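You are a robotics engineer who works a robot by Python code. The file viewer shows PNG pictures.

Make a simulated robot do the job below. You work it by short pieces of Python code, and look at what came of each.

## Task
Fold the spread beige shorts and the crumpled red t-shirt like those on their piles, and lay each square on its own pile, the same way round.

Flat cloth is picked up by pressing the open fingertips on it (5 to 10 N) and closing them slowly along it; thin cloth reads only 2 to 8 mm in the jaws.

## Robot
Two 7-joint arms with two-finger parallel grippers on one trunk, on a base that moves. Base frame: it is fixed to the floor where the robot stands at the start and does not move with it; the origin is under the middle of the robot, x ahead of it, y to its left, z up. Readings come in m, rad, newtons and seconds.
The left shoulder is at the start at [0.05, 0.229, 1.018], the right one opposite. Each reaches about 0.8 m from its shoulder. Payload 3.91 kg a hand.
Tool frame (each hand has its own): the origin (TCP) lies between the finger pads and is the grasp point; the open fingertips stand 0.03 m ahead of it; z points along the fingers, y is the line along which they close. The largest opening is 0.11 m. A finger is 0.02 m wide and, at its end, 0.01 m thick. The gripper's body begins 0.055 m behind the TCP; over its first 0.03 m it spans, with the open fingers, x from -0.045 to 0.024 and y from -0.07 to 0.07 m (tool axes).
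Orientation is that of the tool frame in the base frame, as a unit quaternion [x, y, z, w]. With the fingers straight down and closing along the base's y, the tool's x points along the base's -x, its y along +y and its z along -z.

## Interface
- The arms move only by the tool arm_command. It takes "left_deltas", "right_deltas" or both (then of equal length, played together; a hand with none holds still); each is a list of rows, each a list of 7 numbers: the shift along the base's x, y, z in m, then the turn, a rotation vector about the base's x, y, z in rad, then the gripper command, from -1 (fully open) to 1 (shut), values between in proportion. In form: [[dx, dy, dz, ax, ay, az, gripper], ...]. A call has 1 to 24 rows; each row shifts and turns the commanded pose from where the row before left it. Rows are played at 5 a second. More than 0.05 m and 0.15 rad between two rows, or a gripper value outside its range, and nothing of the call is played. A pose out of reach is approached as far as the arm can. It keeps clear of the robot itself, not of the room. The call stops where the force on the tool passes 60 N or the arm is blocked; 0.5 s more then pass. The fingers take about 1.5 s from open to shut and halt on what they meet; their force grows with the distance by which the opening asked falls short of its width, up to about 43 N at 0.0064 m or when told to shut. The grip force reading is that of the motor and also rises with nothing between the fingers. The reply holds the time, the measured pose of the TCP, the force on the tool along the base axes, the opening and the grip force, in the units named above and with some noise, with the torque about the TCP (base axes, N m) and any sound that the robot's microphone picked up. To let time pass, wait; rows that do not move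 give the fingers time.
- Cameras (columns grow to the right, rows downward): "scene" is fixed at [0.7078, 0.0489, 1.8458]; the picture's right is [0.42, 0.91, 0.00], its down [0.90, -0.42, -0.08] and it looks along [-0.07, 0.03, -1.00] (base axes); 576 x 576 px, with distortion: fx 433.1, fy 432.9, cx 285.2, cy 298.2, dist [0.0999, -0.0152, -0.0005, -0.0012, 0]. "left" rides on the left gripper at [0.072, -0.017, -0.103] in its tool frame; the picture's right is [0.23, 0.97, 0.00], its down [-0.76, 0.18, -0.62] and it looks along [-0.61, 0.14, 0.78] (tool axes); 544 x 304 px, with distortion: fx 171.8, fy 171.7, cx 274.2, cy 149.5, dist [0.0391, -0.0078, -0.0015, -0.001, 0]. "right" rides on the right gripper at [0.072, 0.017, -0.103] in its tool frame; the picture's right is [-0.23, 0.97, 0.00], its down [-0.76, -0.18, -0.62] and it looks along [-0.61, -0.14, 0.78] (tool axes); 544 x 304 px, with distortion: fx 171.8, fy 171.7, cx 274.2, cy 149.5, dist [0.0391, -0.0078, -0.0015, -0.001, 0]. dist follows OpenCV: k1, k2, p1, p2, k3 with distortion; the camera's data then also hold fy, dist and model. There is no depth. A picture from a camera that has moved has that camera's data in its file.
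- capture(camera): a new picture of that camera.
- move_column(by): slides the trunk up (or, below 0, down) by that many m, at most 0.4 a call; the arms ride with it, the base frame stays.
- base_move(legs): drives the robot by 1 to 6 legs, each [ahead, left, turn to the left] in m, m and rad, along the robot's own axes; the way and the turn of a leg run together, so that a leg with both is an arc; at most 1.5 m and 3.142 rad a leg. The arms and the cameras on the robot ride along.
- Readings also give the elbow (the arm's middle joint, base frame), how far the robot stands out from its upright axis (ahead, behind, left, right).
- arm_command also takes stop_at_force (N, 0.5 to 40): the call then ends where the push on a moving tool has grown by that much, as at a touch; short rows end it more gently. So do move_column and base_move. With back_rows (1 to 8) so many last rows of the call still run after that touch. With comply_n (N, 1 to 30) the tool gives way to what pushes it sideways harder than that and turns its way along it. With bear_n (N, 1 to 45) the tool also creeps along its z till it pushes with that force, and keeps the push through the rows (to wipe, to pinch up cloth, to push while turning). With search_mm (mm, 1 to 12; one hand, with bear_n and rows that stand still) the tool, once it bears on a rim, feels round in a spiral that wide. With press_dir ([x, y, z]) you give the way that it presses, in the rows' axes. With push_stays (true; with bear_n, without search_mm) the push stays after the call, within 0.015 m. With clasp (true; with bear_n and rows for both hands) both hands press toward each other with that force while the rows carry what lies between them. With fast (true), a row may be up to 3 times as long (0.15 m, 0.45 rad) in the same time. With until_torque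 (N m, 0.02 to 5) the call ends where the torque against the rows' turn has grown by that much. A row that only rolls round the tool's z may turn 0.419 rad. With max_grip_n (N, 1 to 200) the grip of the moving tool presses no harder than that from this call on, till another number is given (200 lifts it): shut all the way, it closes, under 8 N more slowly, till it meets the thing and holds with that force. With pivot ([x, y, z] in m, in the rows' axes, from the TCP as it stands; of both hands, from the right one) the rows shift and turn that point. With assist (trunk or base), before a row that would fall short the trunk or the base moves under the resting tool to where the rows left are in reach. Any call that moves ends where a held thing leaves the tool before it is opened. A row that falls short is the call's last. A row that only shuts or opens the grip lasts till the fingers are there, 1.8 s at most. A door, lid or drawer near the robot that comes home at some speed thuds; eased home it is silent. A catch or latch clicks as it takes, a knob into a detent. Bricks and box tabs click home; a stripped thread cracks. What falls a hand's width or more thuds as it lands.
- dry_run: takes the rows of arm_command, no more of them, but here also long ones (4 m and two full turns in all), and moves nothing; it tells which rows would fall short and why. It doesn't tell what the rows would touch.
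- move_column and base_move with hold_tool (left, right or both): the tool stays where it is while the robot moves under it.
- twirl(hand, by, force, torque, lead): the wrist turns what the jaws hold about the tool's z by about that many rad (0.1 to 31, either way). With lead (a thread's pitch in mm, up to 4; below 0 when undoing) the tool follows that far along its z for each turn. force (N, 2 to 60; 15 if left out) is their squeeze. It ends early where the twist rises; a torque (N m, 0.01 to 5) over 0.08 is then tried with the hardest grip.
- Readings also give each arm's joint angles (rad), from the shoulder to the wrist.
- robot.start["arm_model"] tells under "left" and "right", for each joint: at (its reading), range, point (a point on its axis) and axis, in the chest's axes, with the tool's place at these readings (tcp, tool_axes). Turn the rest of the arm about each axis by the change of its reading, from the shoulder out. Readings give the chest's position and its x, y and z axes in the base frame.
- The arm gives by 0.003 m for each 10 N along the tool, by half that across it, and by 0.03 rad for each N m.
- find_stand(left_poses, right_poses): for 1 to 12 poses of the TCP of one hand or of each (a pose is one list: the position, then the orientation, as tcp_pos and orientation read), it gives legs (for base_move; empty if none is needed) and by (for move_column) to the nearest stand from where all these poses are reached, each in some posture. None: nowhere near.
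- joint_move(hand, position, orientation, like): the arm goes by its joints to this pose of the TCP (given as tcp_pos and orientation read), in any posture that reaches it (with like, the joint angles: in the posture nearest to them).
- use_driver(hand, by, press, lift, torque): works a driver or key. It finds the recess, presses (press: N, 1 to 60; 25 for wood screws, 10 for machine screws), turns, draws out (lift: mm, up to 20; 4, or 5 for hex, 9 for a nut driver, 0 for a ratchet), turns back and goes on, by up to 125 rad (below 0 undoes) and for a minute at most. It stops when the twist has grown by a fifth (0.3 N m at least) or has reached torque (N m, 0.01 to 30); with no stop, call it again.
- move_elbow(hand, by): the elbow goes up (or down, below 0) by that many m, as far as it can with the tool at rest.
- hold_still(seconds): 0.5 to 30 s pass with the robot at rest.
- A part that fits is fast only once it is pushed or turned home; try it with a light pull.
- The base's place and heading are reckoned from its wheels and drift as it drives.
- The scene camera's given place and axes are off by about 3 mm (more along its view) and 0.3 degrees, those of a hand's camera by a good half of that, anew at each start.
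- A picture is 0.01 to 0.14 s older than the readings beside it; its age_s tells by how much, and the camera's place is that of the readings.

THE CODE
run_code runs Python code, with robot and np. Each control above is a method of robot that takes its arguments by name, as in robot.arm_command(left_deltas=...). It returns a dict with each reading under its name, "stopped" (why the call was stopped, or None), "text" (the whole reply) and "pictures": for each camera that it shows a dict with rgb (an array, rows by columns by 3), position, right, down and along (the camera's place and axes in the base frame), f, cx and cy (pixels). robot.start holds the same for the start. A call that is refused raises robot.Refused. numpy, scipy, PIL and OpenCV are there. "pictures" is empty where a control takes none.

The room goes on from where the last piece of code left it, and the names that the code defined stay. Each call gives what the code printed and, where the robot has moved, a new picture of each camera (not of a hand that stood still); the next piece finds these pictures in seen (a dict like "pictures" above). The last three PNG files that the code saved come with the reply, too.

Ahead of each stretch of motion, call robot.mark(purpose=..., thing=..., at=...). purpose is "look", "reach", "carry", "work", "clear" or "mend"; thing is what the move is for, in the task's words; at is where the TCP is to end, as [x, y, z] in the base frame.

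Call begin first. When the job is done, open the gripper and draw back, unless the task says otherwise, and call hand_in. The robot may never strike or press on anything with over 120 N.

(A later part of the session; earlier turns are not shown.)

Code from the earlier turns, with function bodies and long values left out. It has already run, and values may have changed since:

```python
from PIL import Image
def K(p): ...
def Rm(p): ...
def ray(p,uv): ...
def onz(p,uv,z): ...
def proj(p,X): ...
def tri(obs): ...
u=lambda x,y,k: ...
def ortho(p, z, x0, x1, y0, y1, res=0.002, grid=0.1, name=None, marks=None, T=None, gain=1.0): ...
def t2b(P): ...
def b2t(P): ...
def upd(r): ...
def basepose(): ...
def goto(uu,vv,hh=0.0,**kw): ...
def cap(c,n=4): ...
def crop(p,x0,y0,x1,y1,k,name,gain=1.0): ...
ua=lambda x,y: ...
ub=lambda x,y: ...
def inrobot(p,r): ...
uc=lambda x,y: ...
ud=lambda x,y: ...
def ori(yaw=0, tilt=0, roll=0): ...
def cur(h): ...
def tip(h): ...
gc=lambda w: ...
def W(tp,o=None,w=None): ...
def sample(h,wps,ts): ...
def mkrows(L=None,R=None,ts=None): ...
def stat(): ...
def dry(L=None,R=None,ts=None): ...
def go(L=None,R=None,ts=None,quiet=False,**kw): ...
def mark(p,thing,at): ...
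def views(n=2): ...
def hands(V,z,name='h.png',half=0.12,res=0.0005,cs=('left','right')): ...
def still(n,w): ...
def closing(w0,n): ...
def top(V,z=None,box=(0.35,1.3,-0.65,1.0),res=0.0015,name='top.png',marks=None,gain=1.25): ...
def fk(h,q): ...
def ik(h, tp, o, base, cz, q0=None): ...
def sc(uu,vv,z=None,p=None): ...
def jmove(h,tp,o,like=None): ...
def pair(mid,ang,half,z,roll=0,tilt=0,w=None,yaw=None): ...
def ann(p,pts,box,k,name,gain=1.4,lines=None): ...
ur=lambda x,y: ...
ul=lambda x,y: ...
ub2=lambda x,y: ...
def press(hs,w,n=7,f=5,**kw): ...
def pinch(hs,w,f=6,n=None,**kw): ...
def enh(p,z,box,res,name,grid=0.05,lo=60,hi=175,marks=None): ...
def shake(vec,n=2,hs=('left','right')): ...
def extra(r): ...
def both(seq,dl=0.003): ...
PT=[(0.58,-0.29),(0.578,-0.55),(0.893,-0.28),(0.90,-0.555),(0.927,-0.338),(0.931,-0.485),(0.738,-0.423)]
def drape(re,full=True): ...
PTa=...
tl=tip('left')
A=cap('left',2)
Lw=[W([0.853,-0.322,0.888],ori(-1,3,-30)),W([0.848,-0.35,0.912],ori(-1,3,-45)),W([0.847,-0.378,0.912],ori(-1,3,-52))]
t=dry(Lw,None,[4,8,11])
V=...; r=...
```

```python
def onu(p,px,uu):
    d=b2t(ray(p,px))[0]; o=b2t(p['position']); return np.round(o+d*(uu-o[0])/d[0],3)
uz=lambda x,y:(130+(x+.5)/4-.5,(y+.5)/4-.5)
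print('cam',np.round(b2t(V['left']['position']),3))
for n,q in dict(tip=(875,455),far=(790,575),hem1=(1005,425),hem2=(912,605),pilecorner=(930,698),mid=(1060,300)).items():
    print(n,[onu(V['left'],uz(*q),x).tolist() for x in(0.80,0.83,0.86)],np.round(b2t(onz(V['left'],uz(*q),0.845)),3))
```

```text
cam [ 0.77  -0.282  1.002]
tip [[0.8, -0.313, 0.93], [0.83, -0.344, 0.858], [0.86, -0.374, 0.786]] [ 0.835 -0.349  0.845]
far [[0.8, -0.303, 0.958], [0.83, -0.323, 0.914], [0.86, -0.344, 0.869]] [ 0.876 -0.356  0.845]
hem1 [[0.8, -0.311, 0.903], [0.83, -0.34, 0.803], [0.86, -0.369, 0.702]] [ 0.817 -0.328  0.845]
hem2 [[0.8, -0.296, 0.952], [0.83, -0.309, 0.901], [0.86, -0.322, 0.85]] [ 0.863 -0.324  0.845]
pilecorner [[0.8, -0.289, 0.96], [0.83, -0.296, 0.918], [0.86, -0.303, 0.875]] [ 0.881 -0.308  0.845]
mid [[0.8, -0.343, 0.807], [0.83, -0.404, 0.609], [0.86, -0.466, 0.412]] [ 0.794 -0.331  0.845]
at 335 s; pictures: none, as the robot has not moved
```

```python
Lw=[W([0.845,-0.392,0.914],ori(-1,3,-68)),W([0.846,-0.383,0.897],ori(-1,3,-68)),W([0.85,-0.353,0.882],ori(-1,3,-68)),W([0.854,-0.331,0.871],ori(-1,3,-66)),W([0.856,-0.319,0.866],ori(-1,3,-64))]
ts=[3,6,10,14,17]; t=dry(Lw,None,ts)
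if 'every row' in t:
    r=go(Lw,None,ts); V=views(4); crop(V['left'],130,0,420,190,4,'a.png',1.8); crop(V['scene'],0,330,160,550,4,'b.png',1.8)
    enh(V['right'],0.857,(0.65,1.0,-0.68,-0.18),0.0006,'c.png',marks=PTa)
```

```text
left_deltas 17 max step 0.009 0.093
every row is in reach
left tip [ 0.8559 -0.319   0.8662] yaw/tilt/roll [ -1.    3.1 -64. ] w 0.0068 gf 13.0 F [-1.0, -0.5, 0.5] q [0.901, 0.323, -0.705, 0.953, 1.799, -1.267, 0.141] elb [ 0.57 -0.03  0.96]
right tip [ 0.7598 -0.5599  0.9987] yaw/tilt/roll [-1.1  5.2  0. ] w 0.1073 gf 0.0 F [0.2, 0.1, 0.1] q [1.95, 0.754, -1.84, 1.672, -1.368, 1.482, -2.272] elb [ 0.53 -0.77  1.22]
base [ 0.264 -0.333 -0.029] chest z 1.138 t 339.4 stopped None
at 339 s; pictures: scene, left, a.png, b.png, c.png
```

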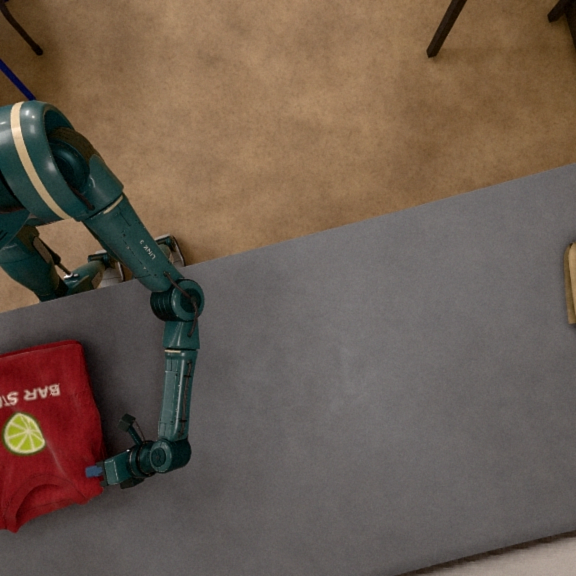

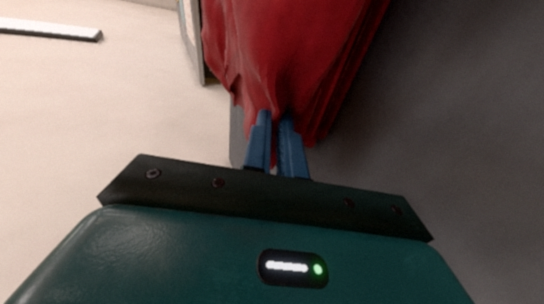

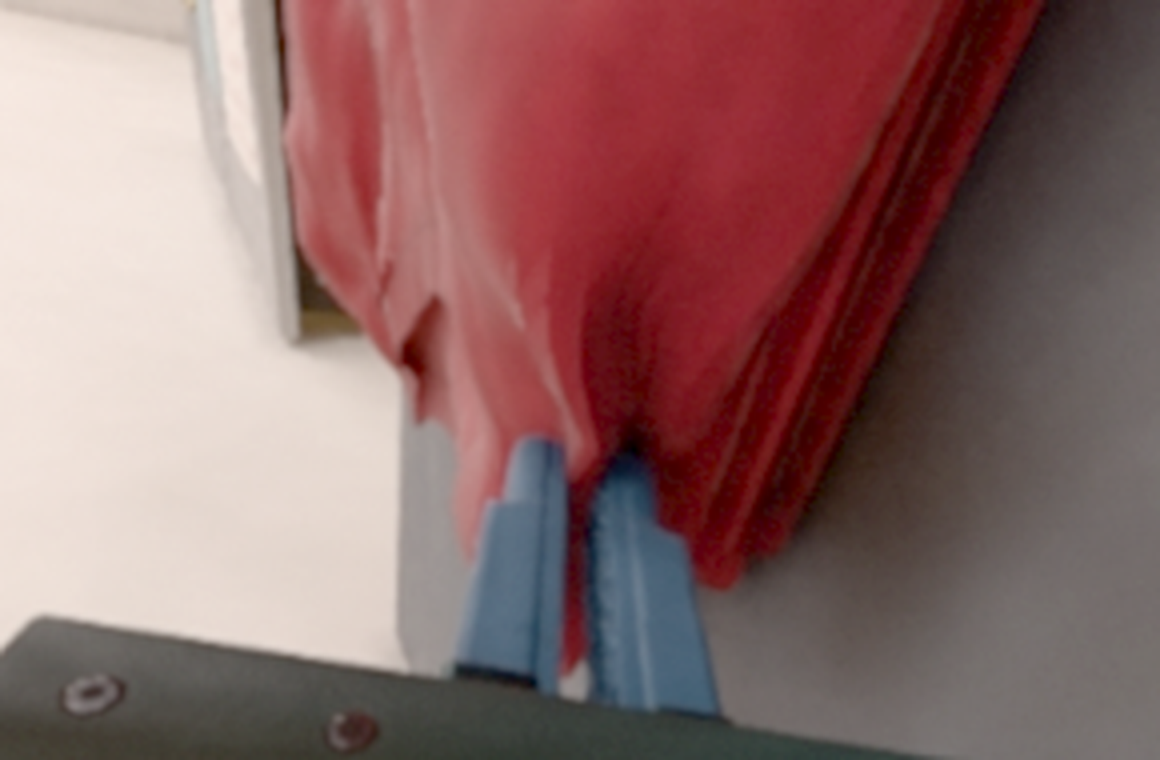

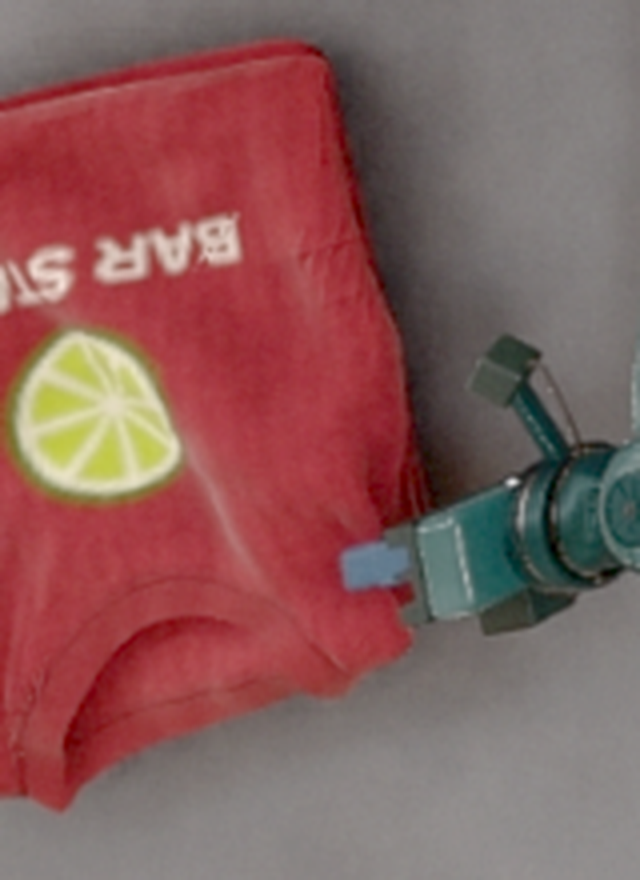

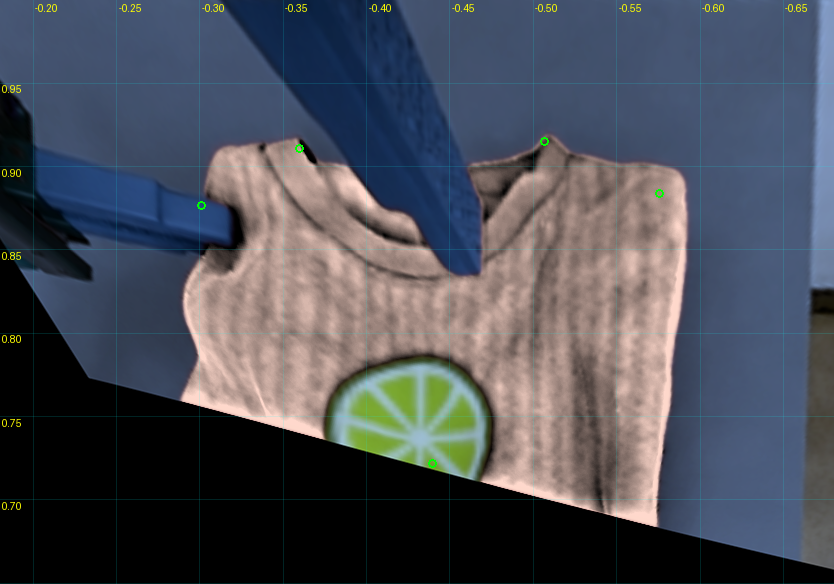

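```python
mark("clear","red t-shirt",[0.66,-0.17,1.02])
tl=tip('left')
Lw=[W(tl+[0,0,0.002],None,0.022),W(tl+[0,0.045,0.008],ori(-1,3,-60),0.028),W([0.82,-0.22,0.94],ori(-1,3,-35),0.06),W([0.68,-0.16,1.02],ori(-1,0,0),0.11)]
Rw=[W([0.755,-0.56,1.005]),W([0.73,-0.555,1.03]),W([0.69,-0.55,1.07]),W([0.66,-0.55,1.10],ori(-1,0,0),0.11)]
ts=[2,6,11,18]; t=dry(Lw,Rw,ts)
if 'every row' in t:
    r=go(Lw,Rw,ts); V=views(6)
    A=enh(V['right'],0.857,(0.52,1.0,-0.68,-0.18),0.0007,'a.png',marks=PTa);B=enh(V['scene'],0.857,(0.536,1.016,-0.66,-0.16),0.0007,'a.png',marks=PT)
    Image.fromarray(np.hstack([np.array(B),np.array(A)])).save('a.png')
    crop(V['left'],0,0,260,190,5,'b.png',1.8);crop(V['right'],200,0,460,190,4,'c.png',1.6)
```

```text
left_deltas 18 max step 0.029 0.088
right_deltas 18 max step 0.013 0.013
every row is in reach
left tip [ 0.6807 -0.1592  1.021 ] yaw/tilt/roll [-1.2  0.2 -0.1] w 0.11 gf 0.0 F [-0.1, 0.0, 0.1] q [1.62, 0.826, -1.285, 1.95, 1.723, -1.852, 1.161] elb [0.55 0.1  1.15]
right tip [ 0.6599 -0.5502  1.1007] yaw/tilt/roll [-0.9 -0.2  0.1] w 0.1073 gf 0.1 F [0.1, 0.0, 0.0] q [2.176, 0.836, -1.728, 1.857, -1.094, 1.74, -2.122] elb [ 0.49 -0.79  1.26]
base [ 0.264 -0.333 -0.029] chest z 1.1368 t 343.5 stopped None
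at 343 s; pictures: scene, right, left, a.png, b.png, c.png
```

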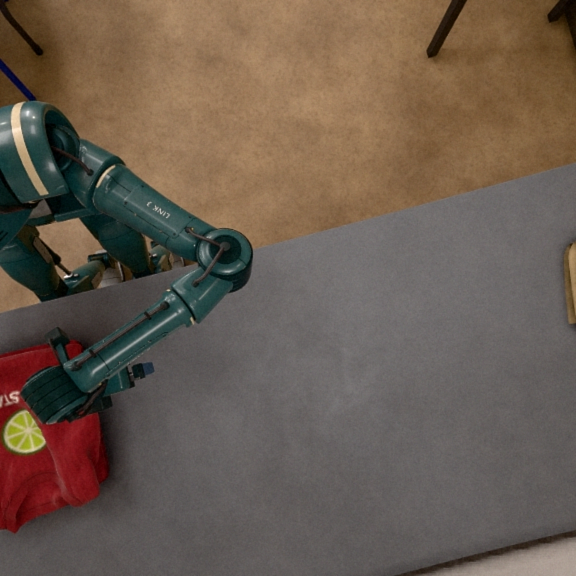

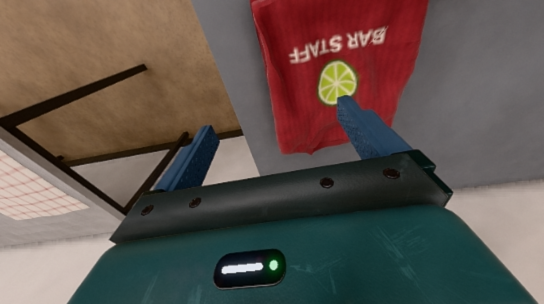

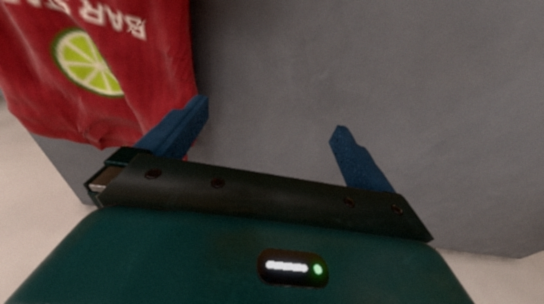

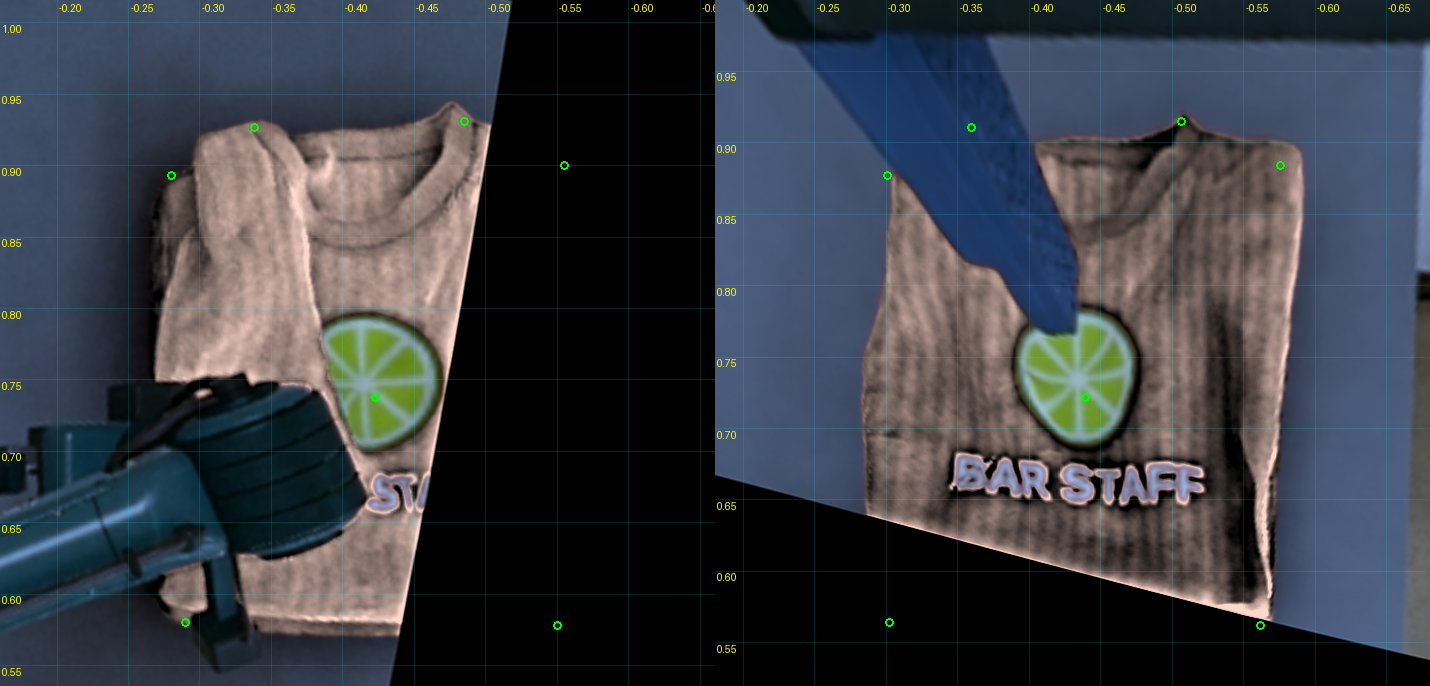

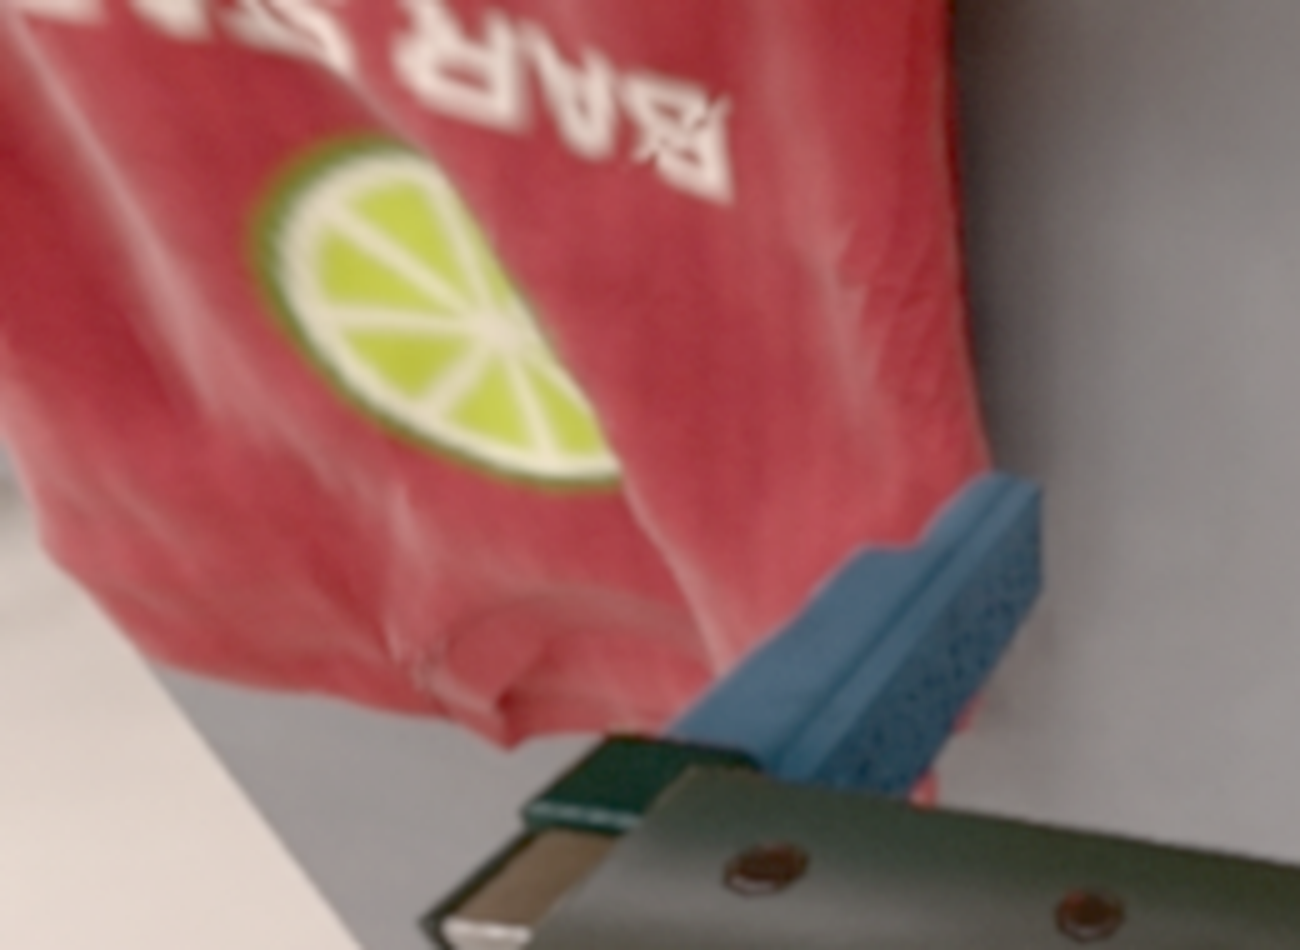

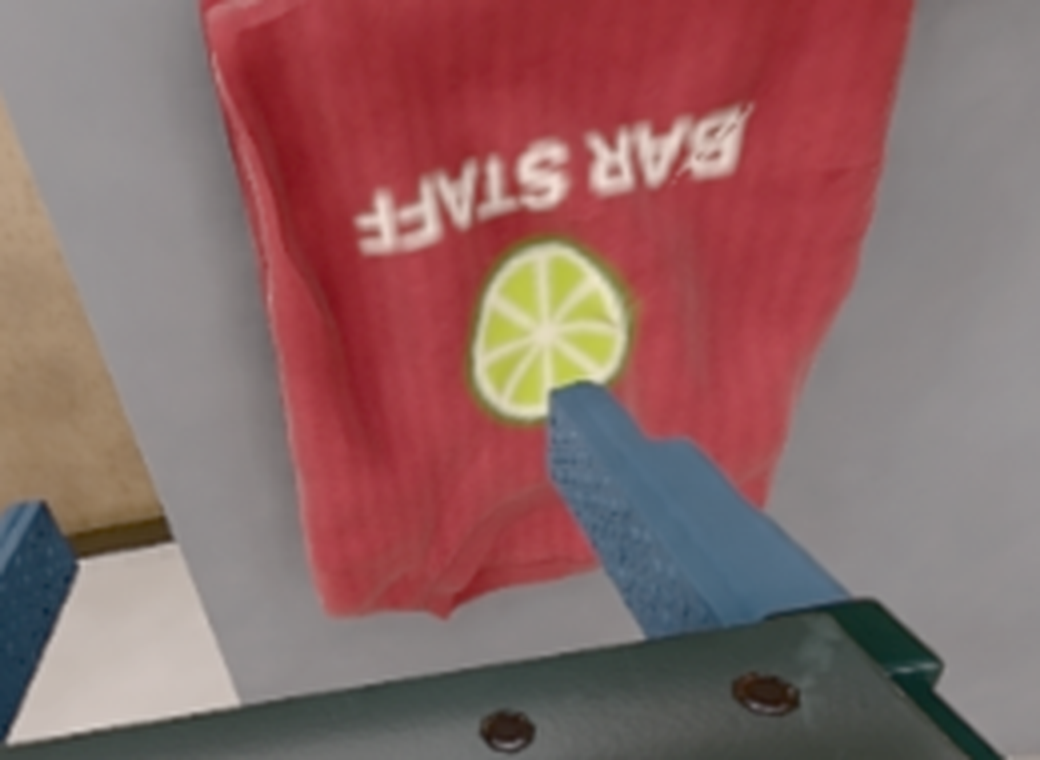

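```python
mark("mend","red t-shirt",[0.835,-0.35,0.86])
Lw=[W([0.77,-0.28,0.97],ori(-45),0.085),W([0.828,-0.362,0.905],ori(-85),0.065),W([0.83,-0.362,0.874],ori(-85),0.065)]
ts=[7,14,17]; t=dry(Lw,None,ts)
if 'every row' in t:
    r=go(Lw[:2],None,ts[:2],quiet=True); A=cap('left',3); crop(A,100,0,420,190,3,'a.png',1.8)
    r=go([W([0.83,-0.358,0.872],ori(-85),0.065),W([0.83,-0.338,0.865],ori(-85),0.065)],None,[3,7])
    r=press(['left'],0.065,7,5); stat(); A=cap('left',3); crop(A,100,0,420,190,3,'b.png',1.8)
```

```text
left_deltas 17 max step 0.025 0.109
every row is in reach
left tip [ 0.8298 -0.3382  0.866 ] yaw/tilt/roll [-84.7  -0.1   0.2] w 0.0651 gf 0.5 F [-0.5, -0.9, 0.7] q [1.463, 0.082, -1.536, 0.969, 1.463, -1.531, -0.564] elb [ 0.63 -0.11  1.1 ]
right tip [ 0.6603 -0.5498  1.1002] yaw/tilt/roll [-0.9 -0.3  0.2] w 0.1073 gf 0.0 F [0.1, 0.0, 0.0] q [2.182, 0.833, -1.726, 1.85, -1.089, 1.747, -2.124] elb [ 0.49 -0.79  1.26]
base [ 0.264 -0.333 -0.029] chest z 1.133 t 348.3 stopped None
left tip [ 0.8297 -0.3378  0.8603] yaw/tilt/roll [-84.7  -0.1   0.1] w 0.0651 gf 0.0 F [-0.8, -1.2, 2.6] q [1.452, 0.08, -1.538, 0.962, 1.457, -1.524, -0.565] elb [ 0.63 -0.11  1.1 ]
right tip [ 0.66   -0.5501  1.1002] yaw/tilt/roll [-0.9 -0.3  0.2] w 0.1073 gf 0.1 F [0.1, -0.1, -0.2] q [2.182, 0.833, -1.726, 1.85, -1.089, 1.747, -2.124] elb [ 0.49 -0.79  1.26]
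base [ 0.265 -0.333 -0.029] chest z 1.133 t 350.0 stopped None
at 350 s; pictures: scene, left, a.png, b.png
```

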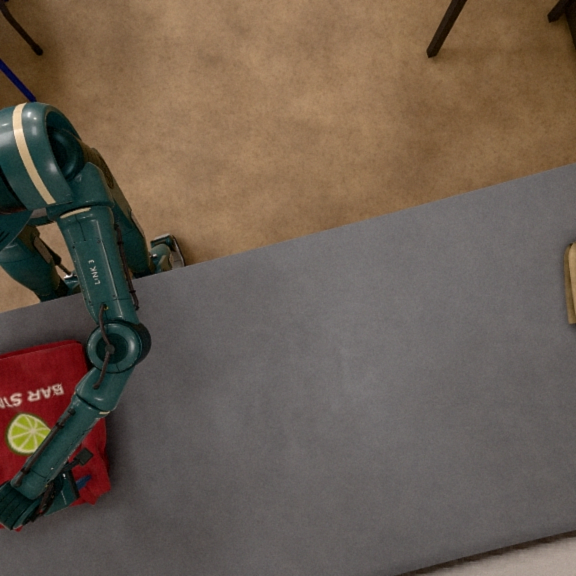

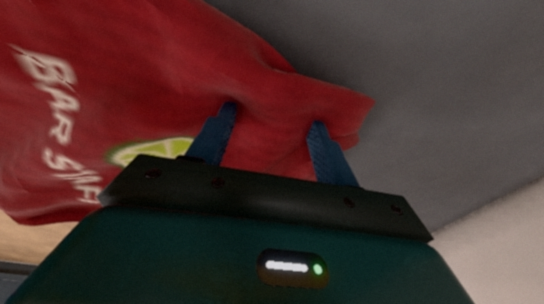

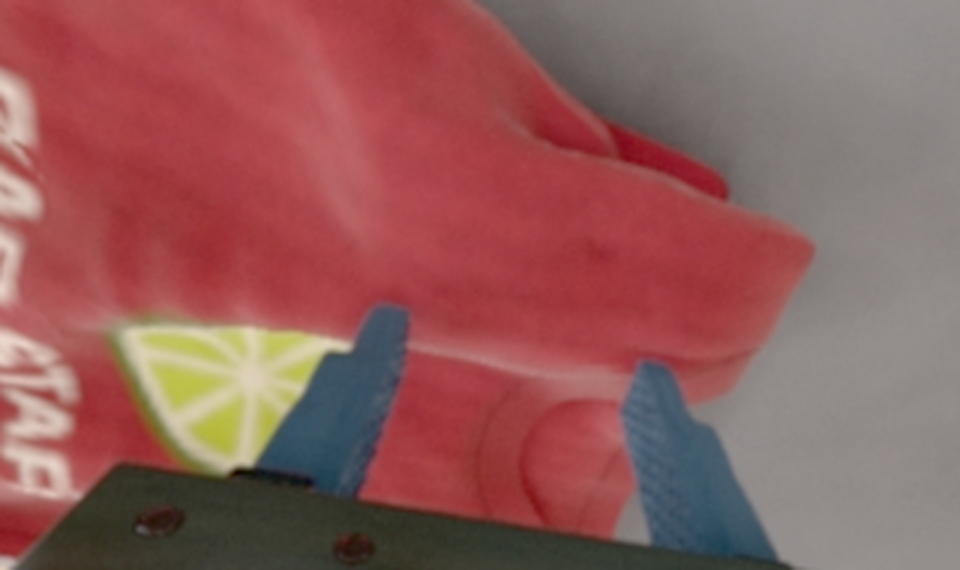

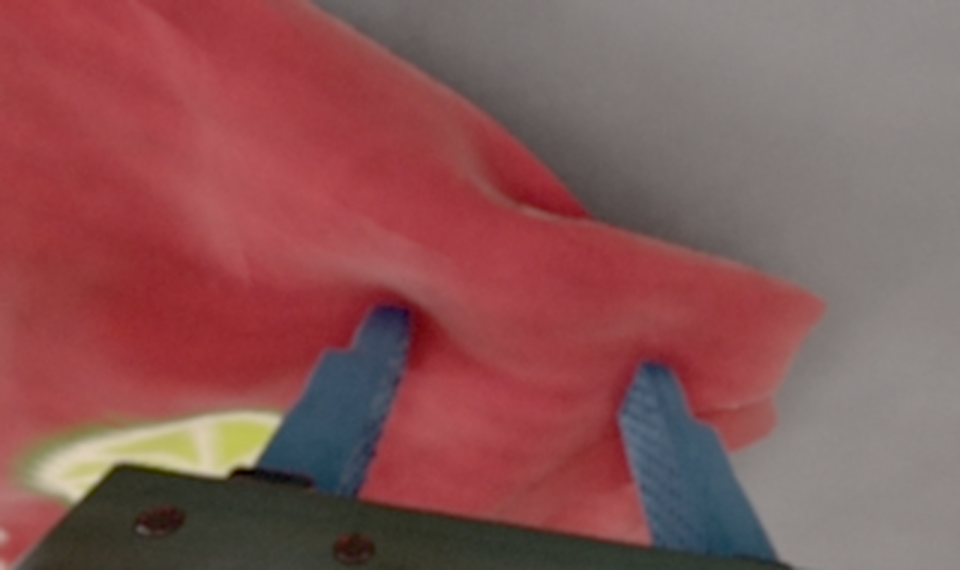

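```python
mark("clear","red t-shirt",[0.62,0.02,1.05])
tl=tip('left')
Lw=[W(tl+[0,0,0.045],ori(-82),0.07),W([0.74,-0.17,1.0],ori(-45),0.10),W([0.62,0.02,1.05],ori(-10),0.11)]
Rw=[W([0.655,-0.55,1.103]),W([0.635,-0.545,1.115]),W([0.615,-0.54,1.125])]
ts=[3,11,19]; t=dry(Lw,Rw,ts)
if 'every row' in t:
    r=go(Lw,Rw,ts); r=upd(robot.hold_still(seconds=1.5)); V=views(6)
    A=enh(V['right'],0.857,(0.52,1.0,-0.68,-0.18),0.0007,'a.png',marks=PTa);B=enh(V['scene'],0.857,(0.536,1.016,-0.66,-0.16),0.0007,'a.png',marks=PT)
    Image.fromarray(np.hstack([np.array(B),np.array(A)])).save('a.png')
    crop(V['left'],0,0,220,200,5,'b.png',1.8);crop(V['scene'],0,320,150,550,4,'c.png',1.6)
```

```text
left_deltas 19 max step 0.034 0.081
right_deltas 19 max step 0.003 0.0
every row is in reach
left tip [0.6198 0.0198 1.0486] yaw/tilt/roll [-10.3   0.3  -0.3] w 0.1097 gf 0.0 F [-0.1, -0.1, 0.1] q [1.717, 1.4, -1.257, 2.049, 1.82, -1.955, 0.553] elb [0.4  0.19 1.15]
right tip [ 0.6157 -0.5398  1.1246] yaw/tilt/roll [-0.9 -0.3  0.2] w 0.1073 gf 0.1 F [0.1, -0.1, 0.1] q [2.25, 0.857, -1.662, 1.953, -0.991, 1.791, -2.012] elb [ 0.47 -0.79  1.27]
base [ 0.265 -0.333 -0.029] chest z 1.1329 t 354.4 stopped None
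at 356 s; pictures: scene, right, left, a.png, b.png, c.png
```

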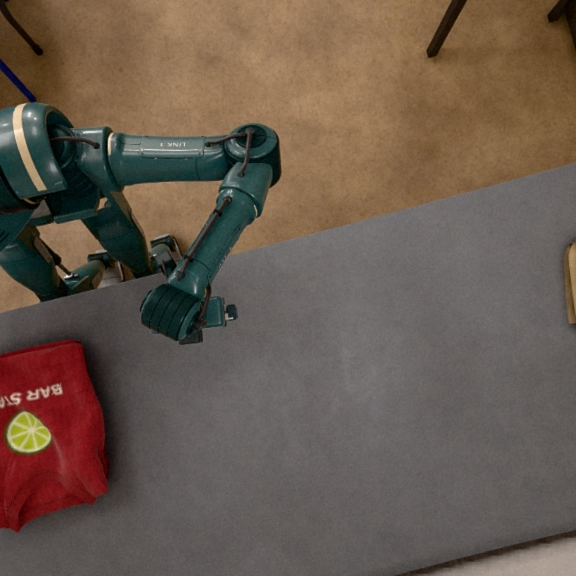

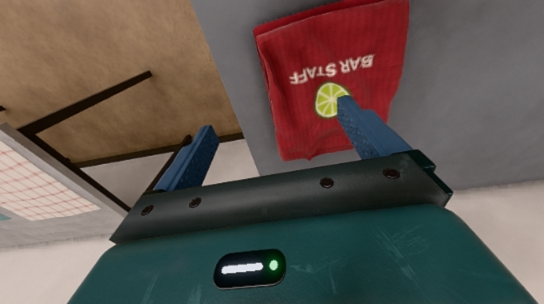

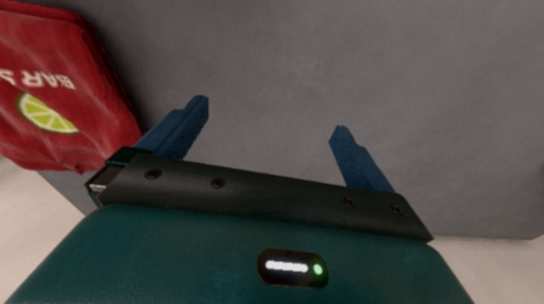

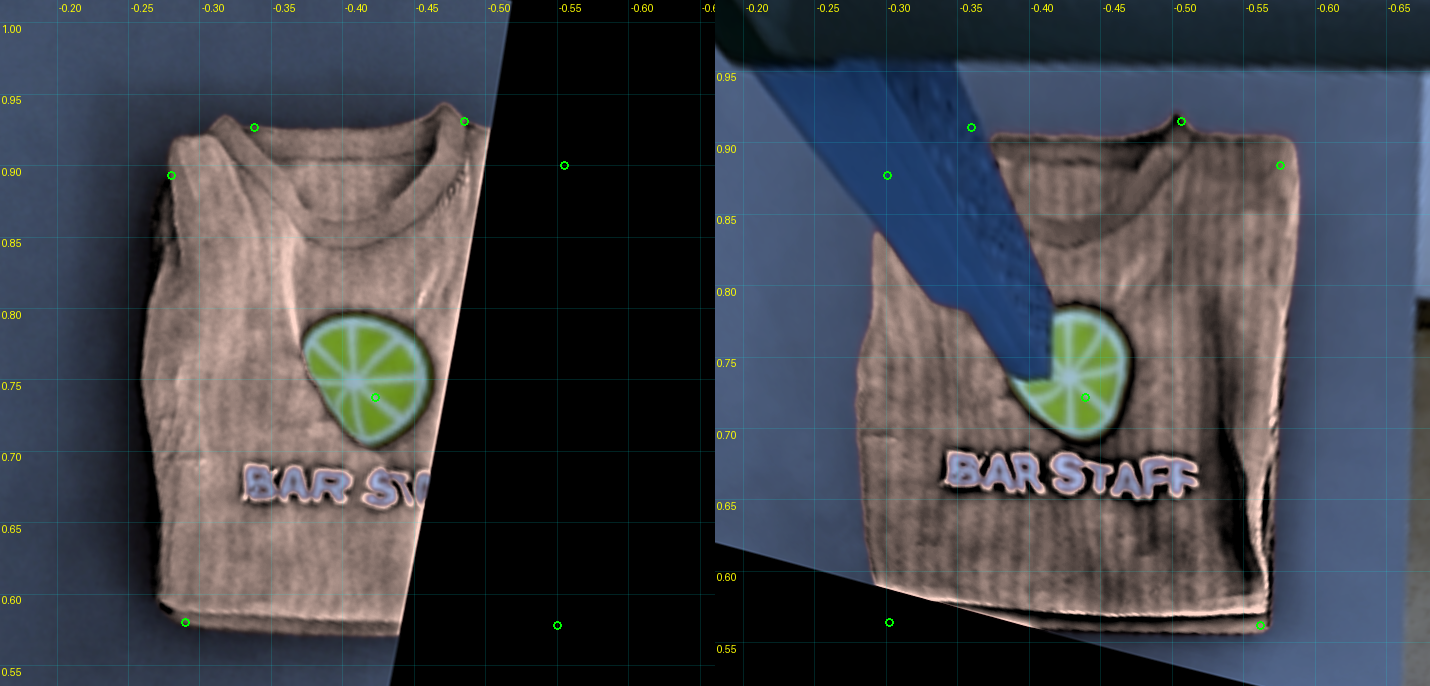

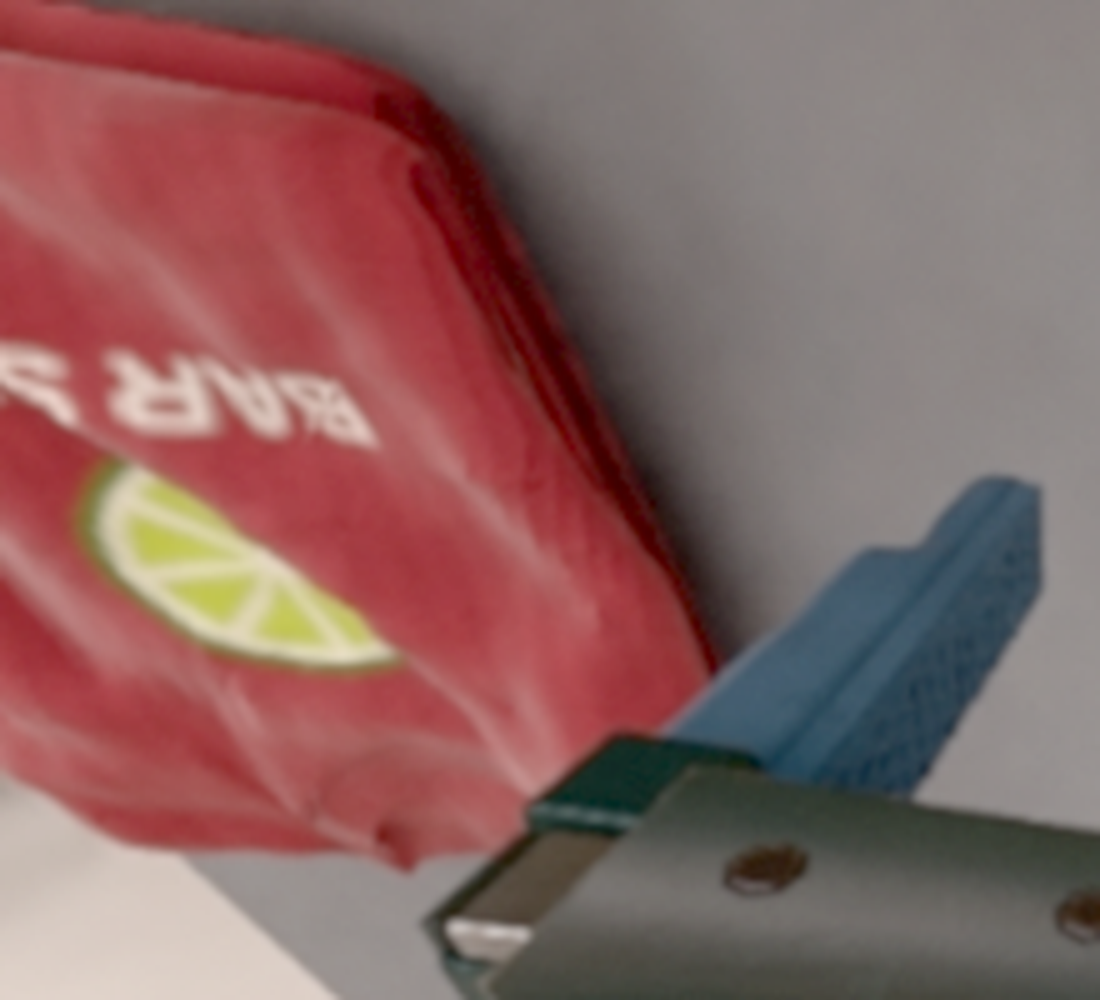

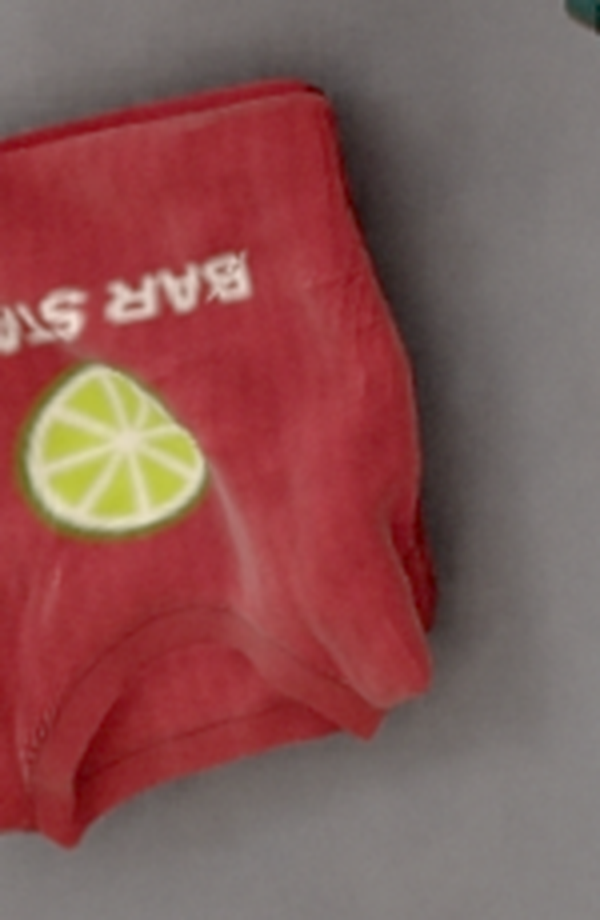

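Request:
hand_in()

```text
Handed in.
```

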